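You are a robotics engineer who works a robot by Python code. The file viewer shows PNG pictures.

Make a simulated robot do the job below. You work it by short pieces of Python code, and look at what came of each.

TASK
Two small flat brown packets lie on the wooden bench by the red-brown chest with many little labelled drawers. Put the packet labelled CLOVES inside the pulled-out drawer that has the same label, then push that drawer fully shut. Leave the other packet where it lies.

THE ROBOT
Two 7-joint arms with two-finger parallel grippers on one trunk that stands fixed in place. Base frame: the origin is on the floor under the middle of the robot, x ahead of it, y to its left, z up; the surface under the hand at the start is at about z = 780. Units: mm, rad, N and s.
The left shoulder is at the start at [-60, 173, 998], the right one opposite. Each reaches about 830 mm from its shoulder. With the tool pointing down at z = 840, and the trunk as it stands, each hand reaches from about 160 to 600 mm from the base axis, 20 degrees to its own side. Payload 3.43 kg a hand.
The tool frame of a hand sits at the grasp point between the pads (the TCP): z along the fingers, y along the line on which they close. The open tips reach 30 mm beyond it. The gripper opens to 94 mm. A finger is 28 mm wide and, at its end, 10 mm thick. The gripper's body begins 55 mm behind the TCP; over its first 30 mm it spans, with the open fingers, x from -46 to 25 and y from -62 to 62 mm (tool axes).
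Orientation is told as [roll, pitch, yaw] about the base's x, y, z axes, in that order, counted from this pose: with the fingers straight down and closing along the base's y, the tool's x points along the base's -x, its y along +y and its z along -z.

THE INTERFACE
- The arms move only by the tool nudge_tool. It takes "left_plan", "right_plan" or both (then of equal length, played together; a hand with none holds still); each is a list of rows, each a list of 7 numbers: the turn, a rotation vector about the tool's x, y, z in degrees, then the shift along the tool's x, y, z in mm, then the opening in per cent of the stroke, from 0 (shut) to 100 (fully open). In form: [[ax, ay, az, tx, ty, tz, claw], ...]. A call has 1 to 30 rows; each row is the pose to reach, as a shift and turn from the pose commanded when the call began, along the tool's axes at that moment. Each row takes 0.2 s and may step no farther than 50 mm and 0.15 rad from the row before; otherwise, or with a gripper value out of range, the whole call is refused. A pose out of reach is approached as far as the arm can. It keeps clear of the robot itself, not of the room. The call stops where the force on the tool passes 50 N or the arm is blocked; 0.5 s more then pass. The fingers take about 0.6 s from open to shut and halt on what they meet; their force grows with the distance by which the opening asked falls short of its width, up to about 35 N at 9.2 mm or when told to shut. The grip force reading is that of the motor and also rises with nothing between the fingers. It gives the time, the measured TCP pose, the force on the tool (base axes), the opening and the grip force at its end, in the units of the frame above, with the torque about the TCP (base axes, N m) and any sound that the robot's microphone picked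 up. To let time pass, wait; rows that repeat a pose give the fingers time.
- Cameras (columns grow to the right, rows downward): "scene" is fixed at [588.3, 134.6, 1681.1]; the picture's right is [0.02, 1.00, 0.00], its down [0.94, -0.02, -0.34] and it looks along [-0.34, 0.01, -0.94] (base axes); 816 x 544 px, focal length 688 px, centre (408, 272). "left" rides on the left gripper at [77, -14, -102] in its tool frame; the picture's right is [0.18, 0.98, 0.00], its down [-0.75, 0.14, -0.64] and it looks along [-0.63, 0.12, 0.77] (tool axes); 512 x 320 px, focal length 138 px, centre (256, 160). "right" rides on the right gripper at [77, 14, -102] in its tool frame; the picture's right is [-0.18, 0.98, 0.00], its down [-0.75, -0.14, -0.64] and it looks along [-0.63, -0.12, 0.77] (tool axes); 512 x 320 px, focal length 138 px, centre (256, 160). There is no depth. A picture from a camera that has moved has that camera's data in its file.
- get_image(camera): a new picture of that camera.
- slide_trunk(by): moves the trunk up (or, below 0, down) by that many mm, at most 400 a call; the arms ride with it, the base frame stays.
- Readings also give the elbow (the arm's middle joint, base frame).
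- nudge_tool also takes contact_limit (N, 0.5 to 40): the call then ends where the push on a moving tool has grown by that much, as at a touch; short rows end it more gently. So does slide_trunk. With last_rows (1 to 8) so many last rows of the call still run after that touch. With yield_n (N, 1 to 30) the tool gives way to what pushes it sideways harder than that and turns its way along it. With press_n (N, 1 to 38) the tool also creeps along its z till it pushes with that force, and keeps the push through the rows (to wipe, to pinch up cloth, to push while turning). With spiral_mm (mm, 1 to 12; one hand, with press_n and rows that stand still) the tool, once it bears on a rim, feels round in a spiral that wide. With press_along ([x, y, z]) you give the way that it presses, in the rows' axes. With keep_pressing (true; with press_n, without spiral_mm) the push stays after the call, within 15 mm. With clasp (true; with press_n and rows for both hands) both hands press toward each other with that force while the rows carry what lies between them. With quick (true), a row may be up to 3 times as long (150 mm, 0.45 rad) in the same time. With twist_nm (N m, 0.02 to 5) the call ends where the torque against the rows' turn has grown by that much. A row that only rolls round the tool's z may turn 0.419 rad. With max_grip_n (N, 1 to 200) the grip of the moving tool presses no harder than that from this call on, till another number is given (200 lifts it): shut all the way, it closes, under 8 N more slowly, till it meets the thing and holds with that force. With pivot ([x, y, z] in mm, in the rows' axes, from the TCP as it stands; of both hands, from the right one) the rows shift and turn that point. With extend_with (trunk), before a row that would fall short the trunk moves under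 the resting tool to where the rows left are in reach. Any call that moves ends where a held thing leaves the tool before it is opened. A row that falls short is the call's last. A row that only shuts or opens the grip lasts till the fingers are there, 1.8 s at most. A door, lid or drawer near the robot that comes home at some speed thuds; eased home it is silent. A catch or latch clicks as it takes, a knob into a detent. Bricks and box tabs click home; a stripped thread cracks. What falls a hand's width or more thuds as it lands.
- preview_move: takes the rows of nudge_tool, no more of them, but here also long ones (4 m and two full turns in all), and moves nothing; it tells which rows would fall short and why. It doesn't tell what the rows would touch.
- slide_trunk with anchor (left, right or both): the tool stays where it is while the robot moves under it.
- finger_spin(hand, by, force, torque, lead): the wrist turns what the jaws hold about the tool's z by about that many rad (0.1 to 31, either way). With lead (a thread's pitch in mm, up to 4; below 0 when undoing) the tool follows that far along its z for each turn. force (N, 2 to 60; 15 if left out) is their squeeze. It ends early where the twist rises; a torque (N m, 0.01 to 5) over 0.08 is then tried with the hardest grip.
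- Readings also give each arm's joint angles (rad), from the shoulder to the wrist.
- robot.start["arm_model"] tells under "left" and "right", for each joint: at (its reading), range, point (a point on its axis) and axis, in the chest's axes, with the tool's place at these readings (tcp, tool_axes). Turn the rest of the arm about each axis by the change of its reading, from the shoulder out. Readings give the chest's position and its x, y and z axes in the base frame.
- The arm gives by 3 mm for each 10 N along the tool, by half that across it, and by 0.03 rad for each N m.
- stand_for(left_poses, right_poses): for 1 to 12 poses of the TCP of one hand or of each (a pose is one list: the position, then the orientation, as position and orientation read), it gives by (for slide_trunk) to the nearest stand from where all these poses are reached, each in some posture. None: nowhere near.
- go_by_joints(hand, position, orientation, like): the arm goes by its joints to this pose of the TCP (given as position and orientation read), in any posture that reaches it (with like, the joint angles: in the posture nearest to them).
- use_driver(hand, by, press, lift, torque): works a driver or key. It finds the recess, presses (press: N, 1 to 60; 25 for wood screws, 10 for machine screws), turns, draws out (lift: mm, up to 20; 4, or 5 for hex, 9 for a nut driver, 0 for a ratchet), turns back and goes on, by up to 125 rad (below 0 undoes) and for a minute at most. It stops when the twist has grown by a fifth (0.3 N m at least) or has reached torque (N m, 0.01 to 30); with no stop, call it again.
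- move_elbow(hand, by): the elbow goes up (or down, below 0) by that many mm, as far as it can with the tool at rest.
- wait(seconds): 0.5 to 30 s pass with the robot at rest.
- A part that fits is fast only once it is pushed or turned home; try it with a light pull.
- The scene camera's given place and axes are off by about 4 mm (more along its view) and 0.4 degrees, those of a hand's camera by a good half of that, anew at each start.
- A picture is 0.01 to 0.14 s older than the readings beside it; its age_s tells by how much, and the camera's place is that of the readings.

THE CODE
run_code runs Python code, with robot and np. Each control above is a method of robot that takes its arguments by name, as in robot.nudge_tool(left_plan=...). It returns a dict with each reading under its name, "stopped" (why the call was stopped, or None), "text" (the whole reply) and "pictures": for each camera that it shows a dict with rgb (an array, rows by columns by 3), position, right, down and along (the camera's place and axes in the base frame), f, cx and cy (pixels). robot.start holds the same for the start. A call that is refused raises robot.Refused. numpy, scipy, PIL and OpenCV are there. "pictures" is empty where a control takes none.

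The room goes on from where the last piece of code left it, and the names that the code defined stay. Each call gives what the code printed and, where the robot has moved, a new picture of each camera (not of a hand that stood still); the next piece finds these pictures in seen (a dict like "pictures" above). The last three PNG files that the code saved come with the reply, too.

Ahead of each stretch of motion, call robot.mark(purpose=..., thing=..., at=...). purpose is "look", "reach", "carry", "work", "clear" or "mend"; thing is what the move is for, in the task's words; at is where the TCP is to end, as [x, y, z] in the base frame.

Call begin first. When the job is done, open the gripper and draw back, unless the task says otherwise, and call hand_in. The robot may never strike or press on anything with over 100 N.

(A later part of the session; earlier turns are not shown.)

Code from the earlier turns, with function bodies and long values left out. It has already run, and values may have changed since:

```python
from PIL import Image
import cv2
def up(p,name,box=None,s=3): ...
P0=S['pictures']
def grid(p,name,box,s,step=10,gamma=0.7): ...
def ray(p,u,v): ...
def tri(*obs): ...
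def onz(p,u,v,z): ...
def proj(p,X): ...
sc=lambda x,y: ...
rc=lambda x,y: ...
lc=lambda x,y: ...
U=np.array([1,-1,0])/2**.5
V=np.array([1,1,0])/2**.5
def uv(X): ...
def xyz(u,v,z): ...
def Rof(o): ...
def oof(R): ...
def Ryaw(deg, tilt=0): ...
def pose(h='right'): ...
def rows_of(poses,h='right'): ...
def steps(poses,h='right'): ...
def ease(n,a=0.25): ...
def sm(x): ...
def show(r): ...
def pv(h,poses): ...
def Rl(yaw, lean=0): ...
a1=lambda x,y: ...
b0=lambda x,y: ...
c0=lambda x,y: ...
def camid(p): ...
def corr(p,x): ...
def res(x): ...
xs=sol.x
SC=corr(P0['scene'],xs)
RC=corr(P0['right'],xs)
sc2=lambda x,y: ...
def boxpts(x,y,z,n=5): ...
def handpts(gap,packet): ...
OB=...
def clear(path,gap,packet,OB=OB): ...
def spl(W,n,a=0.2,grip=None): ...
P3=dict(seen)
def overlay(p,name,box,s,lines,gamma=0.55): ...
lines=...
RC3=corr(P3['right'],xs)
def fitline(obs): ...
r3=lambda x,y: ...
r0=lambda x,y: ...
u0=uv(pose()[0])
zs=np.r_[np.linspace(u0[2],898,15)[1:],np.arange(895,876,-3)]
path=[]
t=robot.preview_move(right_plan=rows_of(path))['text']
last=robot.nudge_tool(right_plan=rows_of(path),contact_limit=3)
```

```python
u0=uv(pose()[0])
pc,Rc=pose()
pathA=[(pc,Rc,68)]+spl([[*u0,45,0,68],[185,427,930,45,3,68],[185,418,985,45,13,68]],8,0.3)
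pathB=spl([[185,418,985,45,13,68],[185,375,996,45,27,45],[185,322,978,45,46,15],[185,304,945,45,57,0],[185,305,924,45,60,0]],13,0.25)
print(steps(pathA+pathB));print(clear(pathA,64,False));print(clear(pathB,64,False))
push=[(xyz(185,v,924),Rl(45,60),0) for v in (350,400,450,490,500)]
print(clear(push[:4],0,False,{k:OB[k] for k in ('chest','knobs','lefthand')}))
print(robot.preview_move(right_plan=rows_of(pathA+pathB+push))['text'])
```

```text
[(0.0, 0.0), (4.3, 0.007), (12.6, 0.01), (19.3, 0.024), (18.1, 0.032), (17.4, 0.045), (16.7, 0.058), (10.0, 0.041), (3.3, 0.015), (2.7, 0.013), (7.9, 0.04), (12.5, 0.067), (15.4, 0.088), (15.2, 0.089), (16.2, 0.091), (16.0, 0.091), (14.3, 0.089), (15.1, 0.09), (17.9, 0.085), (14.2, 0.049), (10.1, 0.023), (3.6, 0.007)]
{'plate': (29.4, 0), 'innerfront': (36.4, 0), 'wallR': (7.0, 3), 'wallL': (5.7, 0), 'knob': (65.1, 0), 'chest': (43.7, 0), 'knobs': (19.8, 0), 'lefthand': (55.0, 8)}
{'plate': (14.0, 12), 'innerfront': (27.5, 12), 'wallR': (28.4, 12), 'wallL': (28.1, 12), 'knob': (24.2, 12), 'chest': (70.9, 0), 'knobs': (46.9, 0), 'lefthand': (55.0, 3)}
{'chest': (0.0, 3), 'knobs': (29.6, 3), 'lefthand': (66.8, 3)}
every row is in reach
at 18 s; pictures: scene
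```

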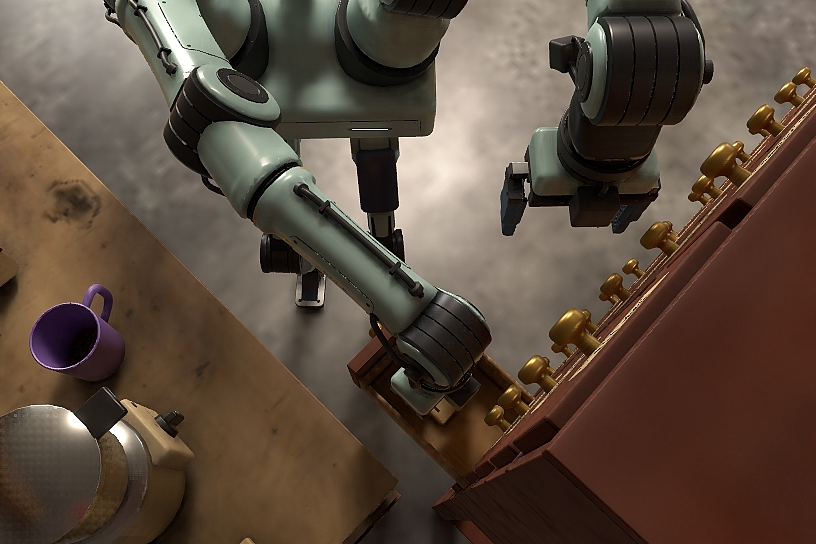

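```python
robot.mark(purpose='clear',thing='packet labelled CLOVES',at=[float(x) for x in pathA[-1][0]])
last=robot.nudge_tool(right_plan=rows_of(pathA));show(last)
```

```text
stopped None
time 20.6
right_position [427.8, 164.0, 984.2]
right_orientation [-0.002, -0.226, 0.785]
right_force [-0.2, 0.1, -0.4]
right_moment [0.0, -0.05, -0.02]
right_finger_gap 63.6
right_gripper_force 0.0
right_joint angles [-0.527, 0.895, 0.426, 1.0, -0.709, 1.271, 0.148]
right_elbow [195.6, -93.7, 1178.2]
left_position [316.5, 291.4, 1098.9]
chest position [-89.4, -0.7, 1002.0]
uv [186.5 418.5 984.2]
at 21 s; pictures: scene, right
```

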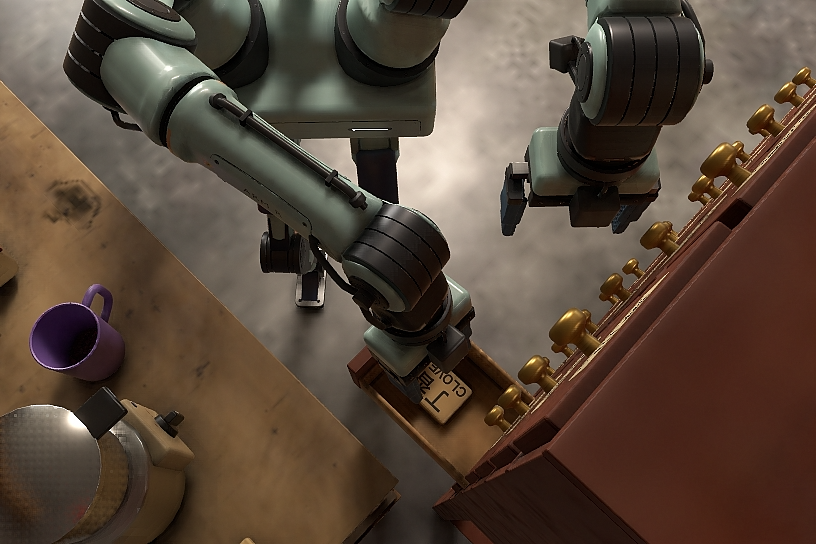

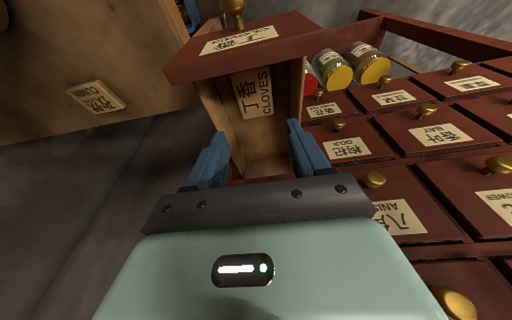

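```python
P4=dict(seen)
robot.mark(purpose='reach',thing='pulled-out drawer labelled CLOVES',at=[float(x) for x in pathB[-1][0]])
last=robot.nudge_tool(right_plan=rows_of(pathB));show(last)
```

```text
stopped None
time 24.6
right_position [346.1, 85.7, 923.2]
right_orientation [0.007, -1.05, 0.78]
right_force [1.0, 0.4, -0.1]
right_moment [0.01, 0.06, 0.03]
right_finger_gap 0.0
right_gripper_force 25.6
right_joint angles [-1.201, 0.569, -0.815, 2.327, -0.52, -0.67, 0.269]
right_elbow [79.0, -101.2, 1281.1]
left_position [316.5, 291.5, 1098.9]
chest position [-89.5, -0.7, 1001.7]
uv [184.1 305.3 923.2]
at 25 s; pictures: scene, right
```

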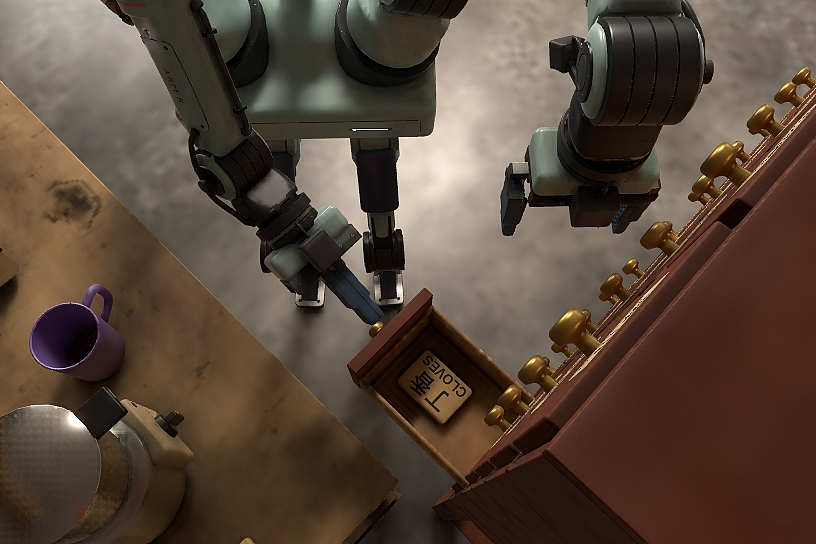

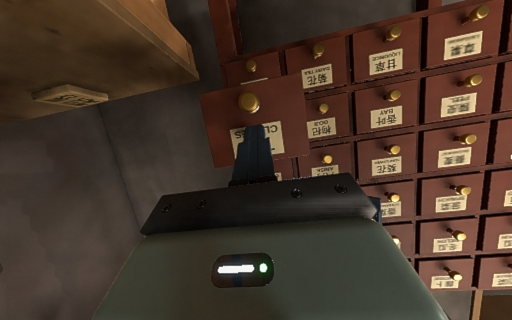

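```python
P5=dict(seen)
u0=uv(pose()[0])
vs=np.r_[u0[1]+np.array([3,8,13,18,24,32]),]
vs=np.r_[vs,vs[-1]+np.cumsum([10,12,13,13,13,13,13,13,12,10,8,5,2])]
print(vs)
path=[(xyz(185,v,924),Rl(45,60),0) for v in vs]
robot.mark(purpose='work',thing='drawer labelled CLOVES',at=[float(x) for x in xyz(185,491,924)])
last=robot.nudge_tool(right_plan=rows_of(path));show(last);print([l for l in last['text'].split('\n') if 'sound' in l or 'hear' in l])
```

```text
[308.3 313.3 318.3 323.3 329.3 337.3 347.3 359.3 372.3 385.3 398.3 411.3
 424.3 437.3 449.3 459.3 467.3 472.3 474.3]
stopped None
time 28.7
right_position [465.9, 204.4, 925.7]
right_orientation [0.008, -1.048, 0.78]
right_force [-1.0, -0.6, 1.5]
right_moment [0.0, 0.0, -0.01]
right_finger_gap 0.0
right_gripper_force 24.8
right_joint angles [-0.97, 0.873, -0.543, 1.648, -0.688, -0.346, 0.576]
right_elbow [140.1, -40.2, 1217.6]
left_position [316.4, 291.4, 1098.9]
chest position [-89.5, -0.8, 1002.1]
uv [184.9 474.  925.7]
[]
at 29 s; pictures: scene, right
```

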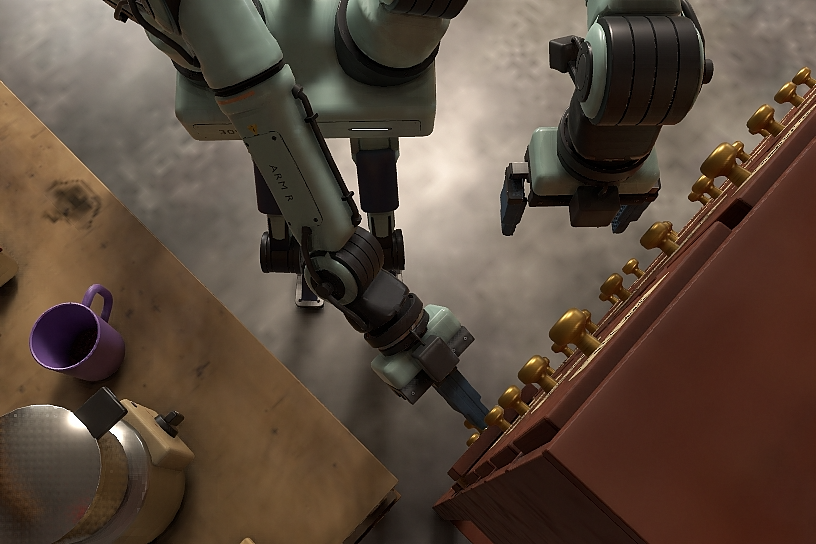

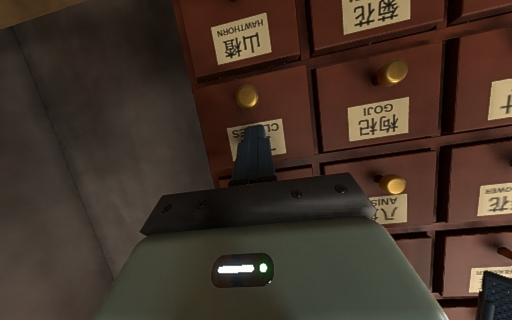

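```python
P6=dict(seen)
u0=uv(pose()[0])
path=[(xyz(185,v,925.5),Rl(45,60),0) for v in np.r_[u0[1]+np.array([3,7,11]),np.arange(u0[1]+13.5,503,2.5)]]
robot.mark(purpose='work',thing='drawer labelled CLOVES',at=[float(x) for x in xyz(185,492,925)])
last=robot.nudge_tool(right_plan=rows_of(path),contact_limit=9);show(last);print(last['text'])
```

```text
stopped stopped in row 8 (right hand): the force on the tool changed by as much as was asked; the commanded pose now lies on the row's line, as far along as the tool got
time 30.8
right_position [476.6, 216.0, 925.0]
right_orientation [-0.002, -1.043, 0.79]
right_force [-2.2, -2.4, 0.9]
right_moment [0.03, 0.03, 0.02]
right_finger_gap 0.0
right_gripper_force 25.7
right_joint angles [-0.932, 0.899, -0.492, 1.567, -0.728, -0.291, 0.599]
right_elbow [147.0, -40.0, 1207.0]
left_position [316.0, 291.2, 1099.1]
chest position [-89.8, -1.0, 1002.1]
uv [184.3 489.7 925. ]
time: 30.8
left_position: [316.0, 291.2, 1099.1]
left_orientation: [0.0, 0.001, 0.004]
left_force: [0.5, 1.0, 0.4]
left_moment: [-0.01, -0.02, -0.01]
left_finger_gap: 94.3
left_gripper_force: 0.0
left_joint angles: [0.047, -0.01, 0.084, 1.522, -0.353, 1.491, 0.016]
left_elbow: [14.8, 284.6, 1293.7]
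right_position: [476.6, 216.0, 925.0]
right_orientation: [-0.002, -1.043, 0.79]
right_force: [-2.2, -2.4, 0.9]
right_moment: [0.03, 0.03, 0.02]
right_finger_gap: 0.0
right_gripper_force: 25.7
right_joint angles: [-0.932, 0.899, -0.492, 1.567, -0.728, -0.291, 0.599]
right_elbow: [147.0, -40.0, 1207.0]
right joints allow a turn about the tool's z of: [5.934, -5.061]
trunk travel left (down, up): [-275.0, 60.0]
chest position: [-89.8, -1.0, 1002.1]
chest axes: [[0.9892, 0.0001, -0.1464], [0.0, 1.0, 0.0004], [0.1464, -0.0003, 0.9892]]
heard: thud
stopped in row 8 (right hand): the force on the tool changed by as much as was asked; the commanded pose now lies on the row's line, as far along as the tool got
at 31 s; pictures: scene, right
```

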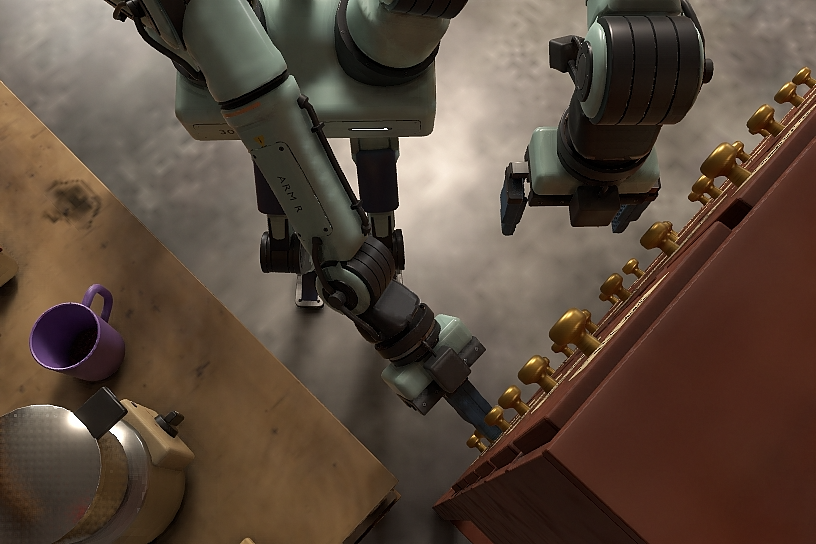

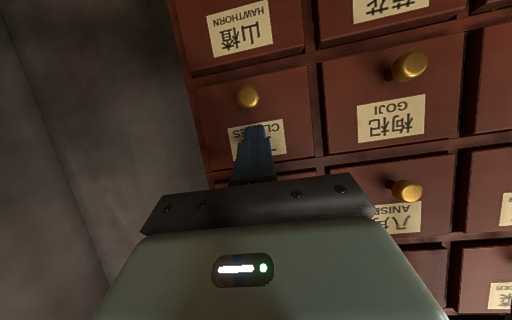

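```python
P7=dict(seen)
lines=[[(246.5,523.3,848),(246.5,523.3,939),(246.5,535.3,939),(246.5,535.3,848)]]
grid(corr(P7['scene'],xs),'a.png',(425,400,545,520),10,5,gamma=0.55)
R7=corr(P7['right'],xs)
grid(R7,'b.png',(150,0,490,200),4,gamma=0.55)
def onv(p,x,y,v):
    o,d=ray(p,x,y);return uv(o+d*(v-o@V)/(d@V))
ls=[[(124,v,z0),(246.5,v,z0),(246.5,v,z0+91),(124,v,z0+91),(124,v,z0)] for v in (523.3,) for z0 in (848,848-110)]+[[(124-136,523.3,848),(246.5-136,523.3,848),(246.5-136,523.3,939),(124-136,523.3,939),(124-136,523.3,848)]]
overlay(R7,'c.png',(150,0,490,200),4,ls)
```

```text
at 31 s; pictures: a.png, b.png, c.png
```

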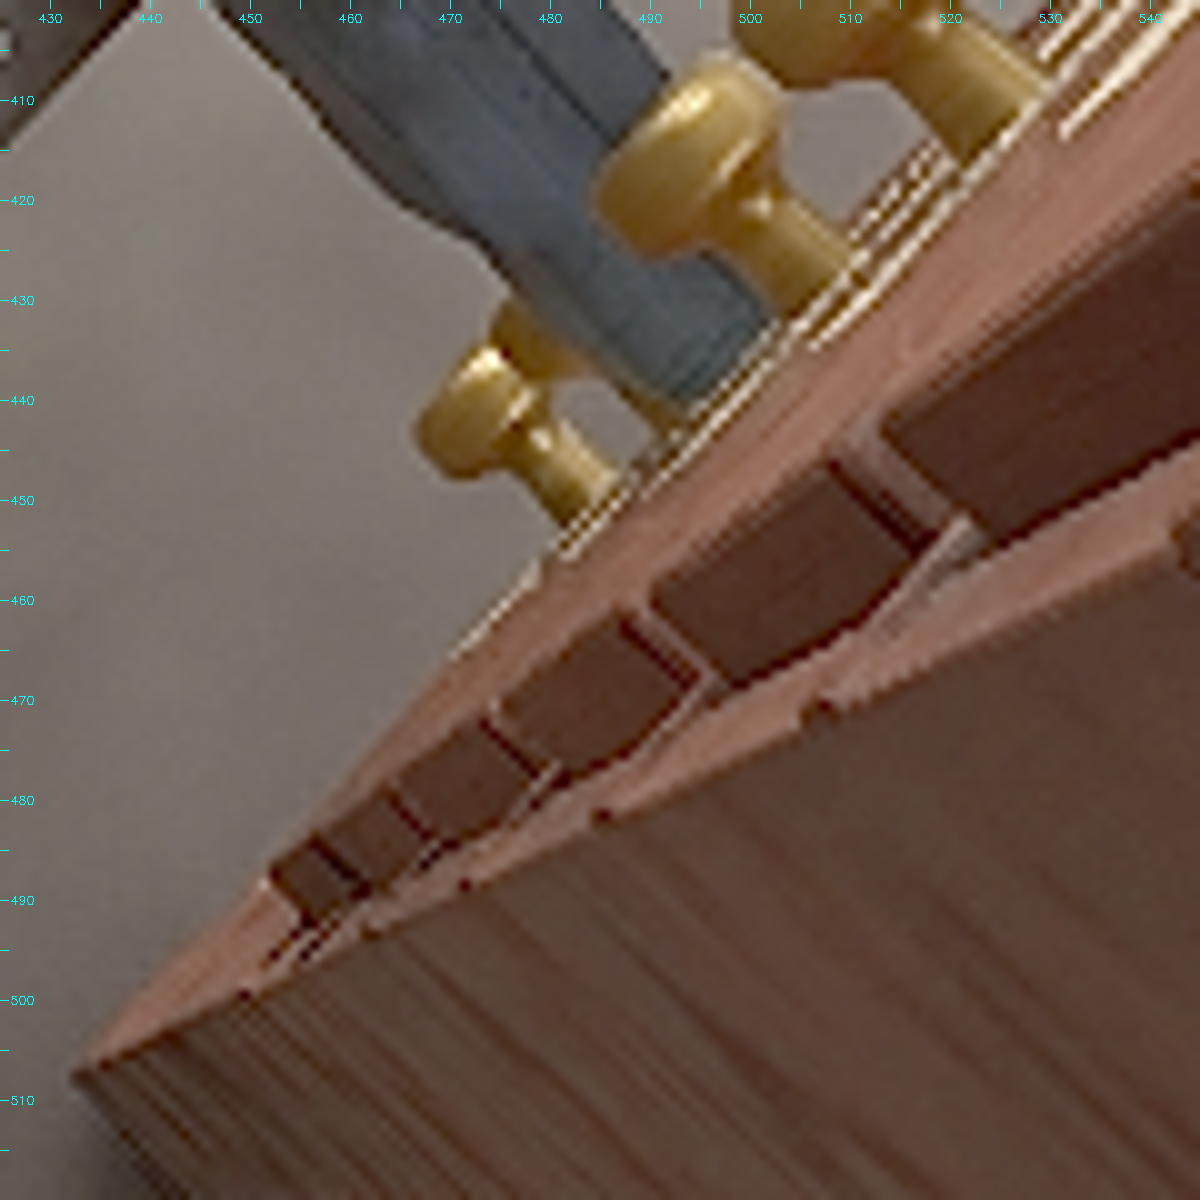

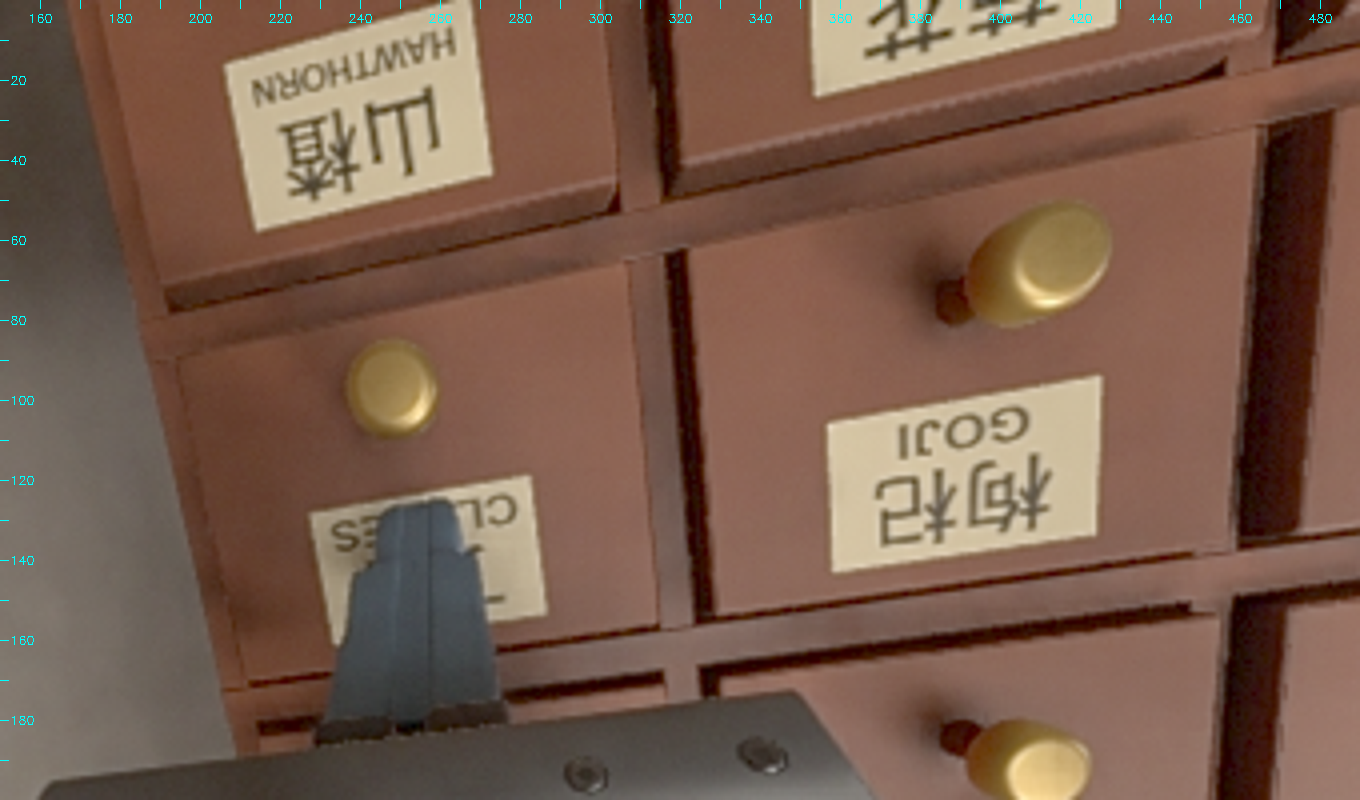

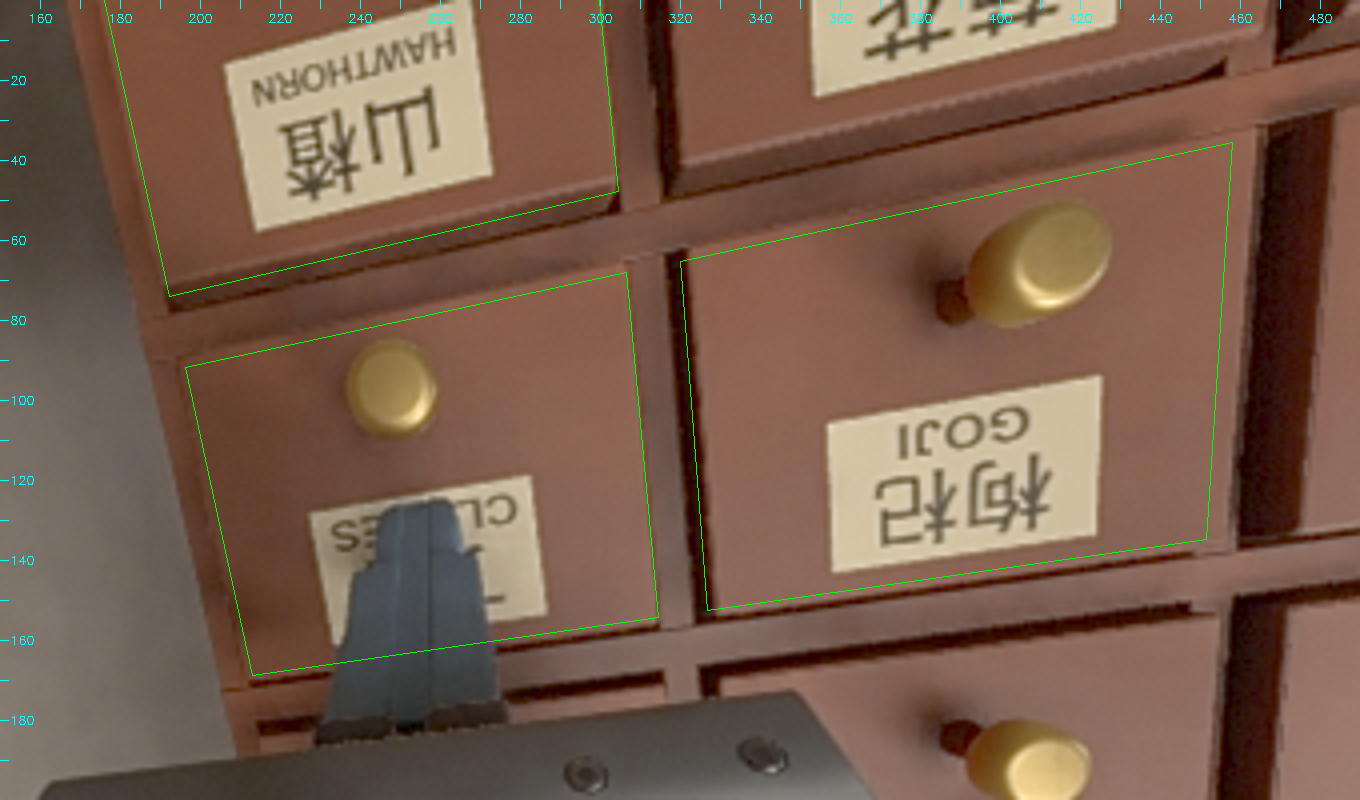

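```python
u0=uv(pose()[0])
path=[]
for s in ease(9,0.3):
    path.append((xyz(u0[0]+10*s,u0[1]-135*s,u0[2]+35*s*s),Rl(45,60-5*s),float(100*np.clip((s-0.12)/0.6,0,1))))
print(robot.preview_move(right_plan=rows_of(path))['text'])
robot.mark(purpose='clear',thing='drawer labelled CLOVES',at=[float(x) for x in path[-1][0]])
last=robot.nudge_tool(right_plan=rows_of(path));show(last);print([l for l in last['text'].split('\n') if 'heard' in l])
P8=dict(last['pictures'])
if 'scene' not in P8: P8['scene']=robot.get_image(camera='scene')['pictures']['scene']
grid(P8['scene'],'a.png',(425,400,545,520),8,5,gamma=0.55)
d=np.abs(P8['scene']['rgb'].astype(int)-P0['scene']['rgb'].astype(int)).max(2)
Image.fromarray(np.clip(d*4,0,255).astype(np.uint8)).save('b.png')
```

```text
every row is in reach
stopped None
time 33.1
right_position [388.0, 114.3, 959.6]
right_orientation [-0.005, -0.964, 0.783]
right_force [0.3, 0.3, -0.4]
right_moment [0.02, -0.01, 0.0]
right_finger_gap 94.1
right_gripper_force 0.1
right_joint angles [-1.115, 0.518, -0.66, 2.073, -0.681, -0.311, 0.431]
right_elbow [85.5, -118.7, 1282.6]
left_position [316.5, 291.4, 1098.9]
chest position [-89.4, -0.7, 1002.1]
uv [193.5 355.2 959.6]
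[]
at 33 s; pictures: scene, right, a.png, b.png
```

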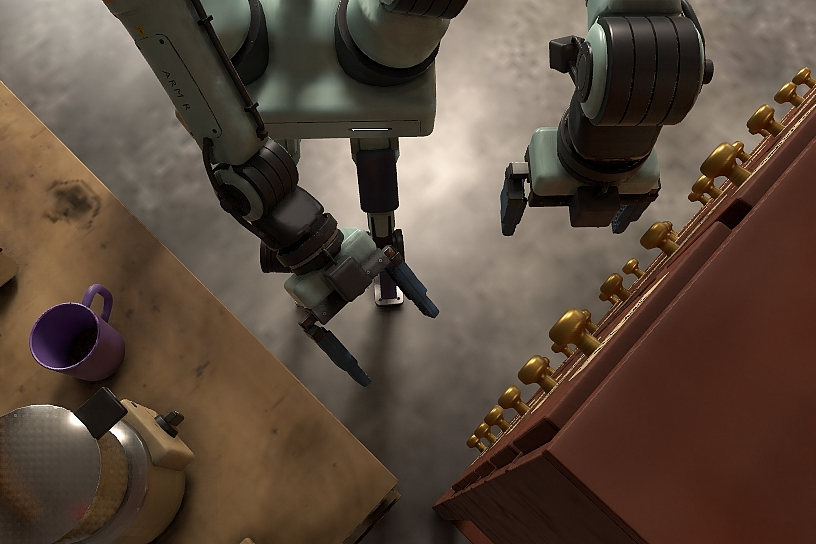

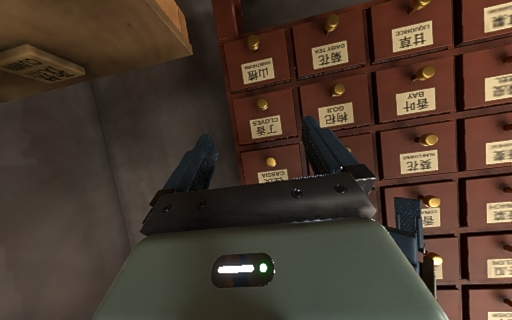

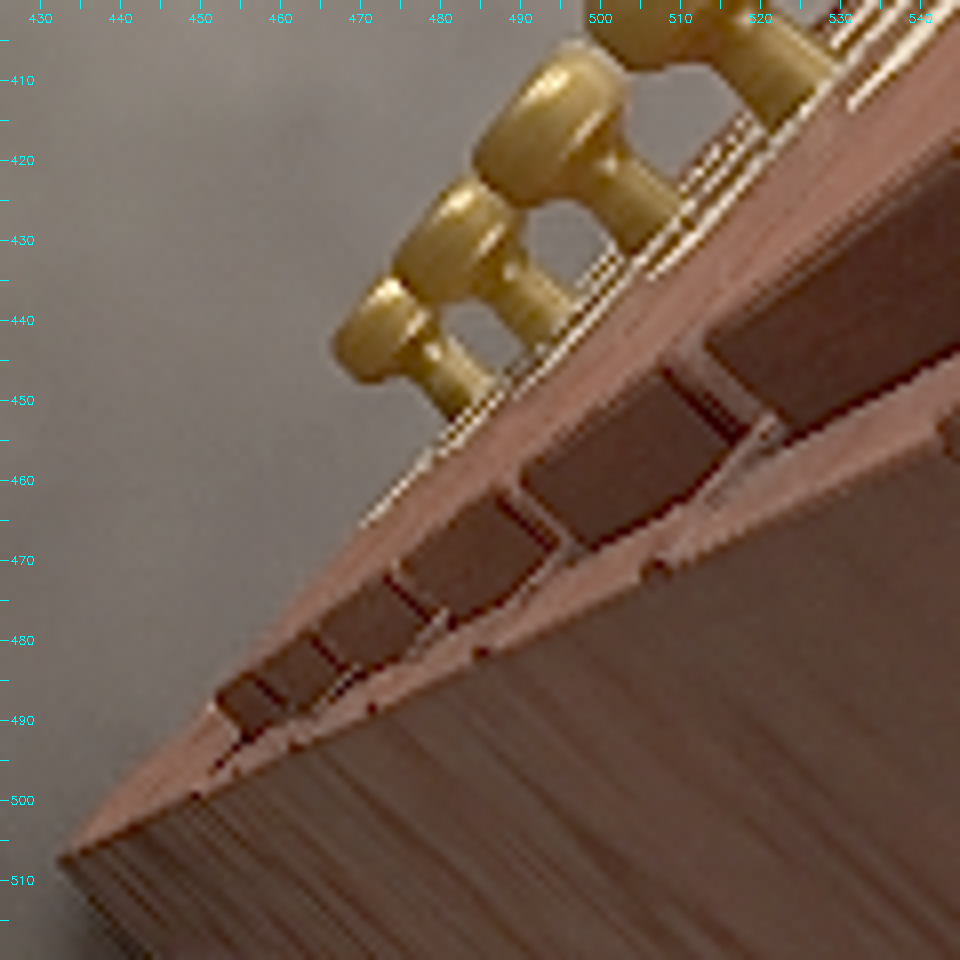

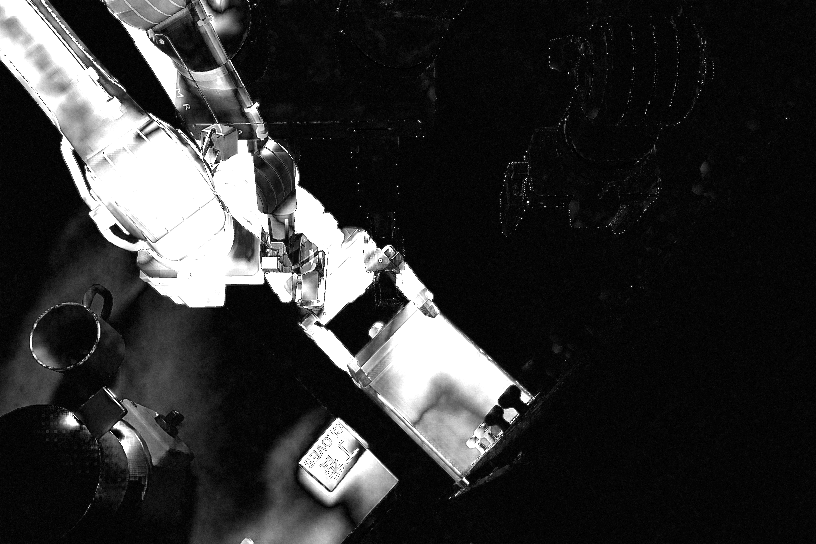

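Request:
hand_in()

```text
Handed in.
```

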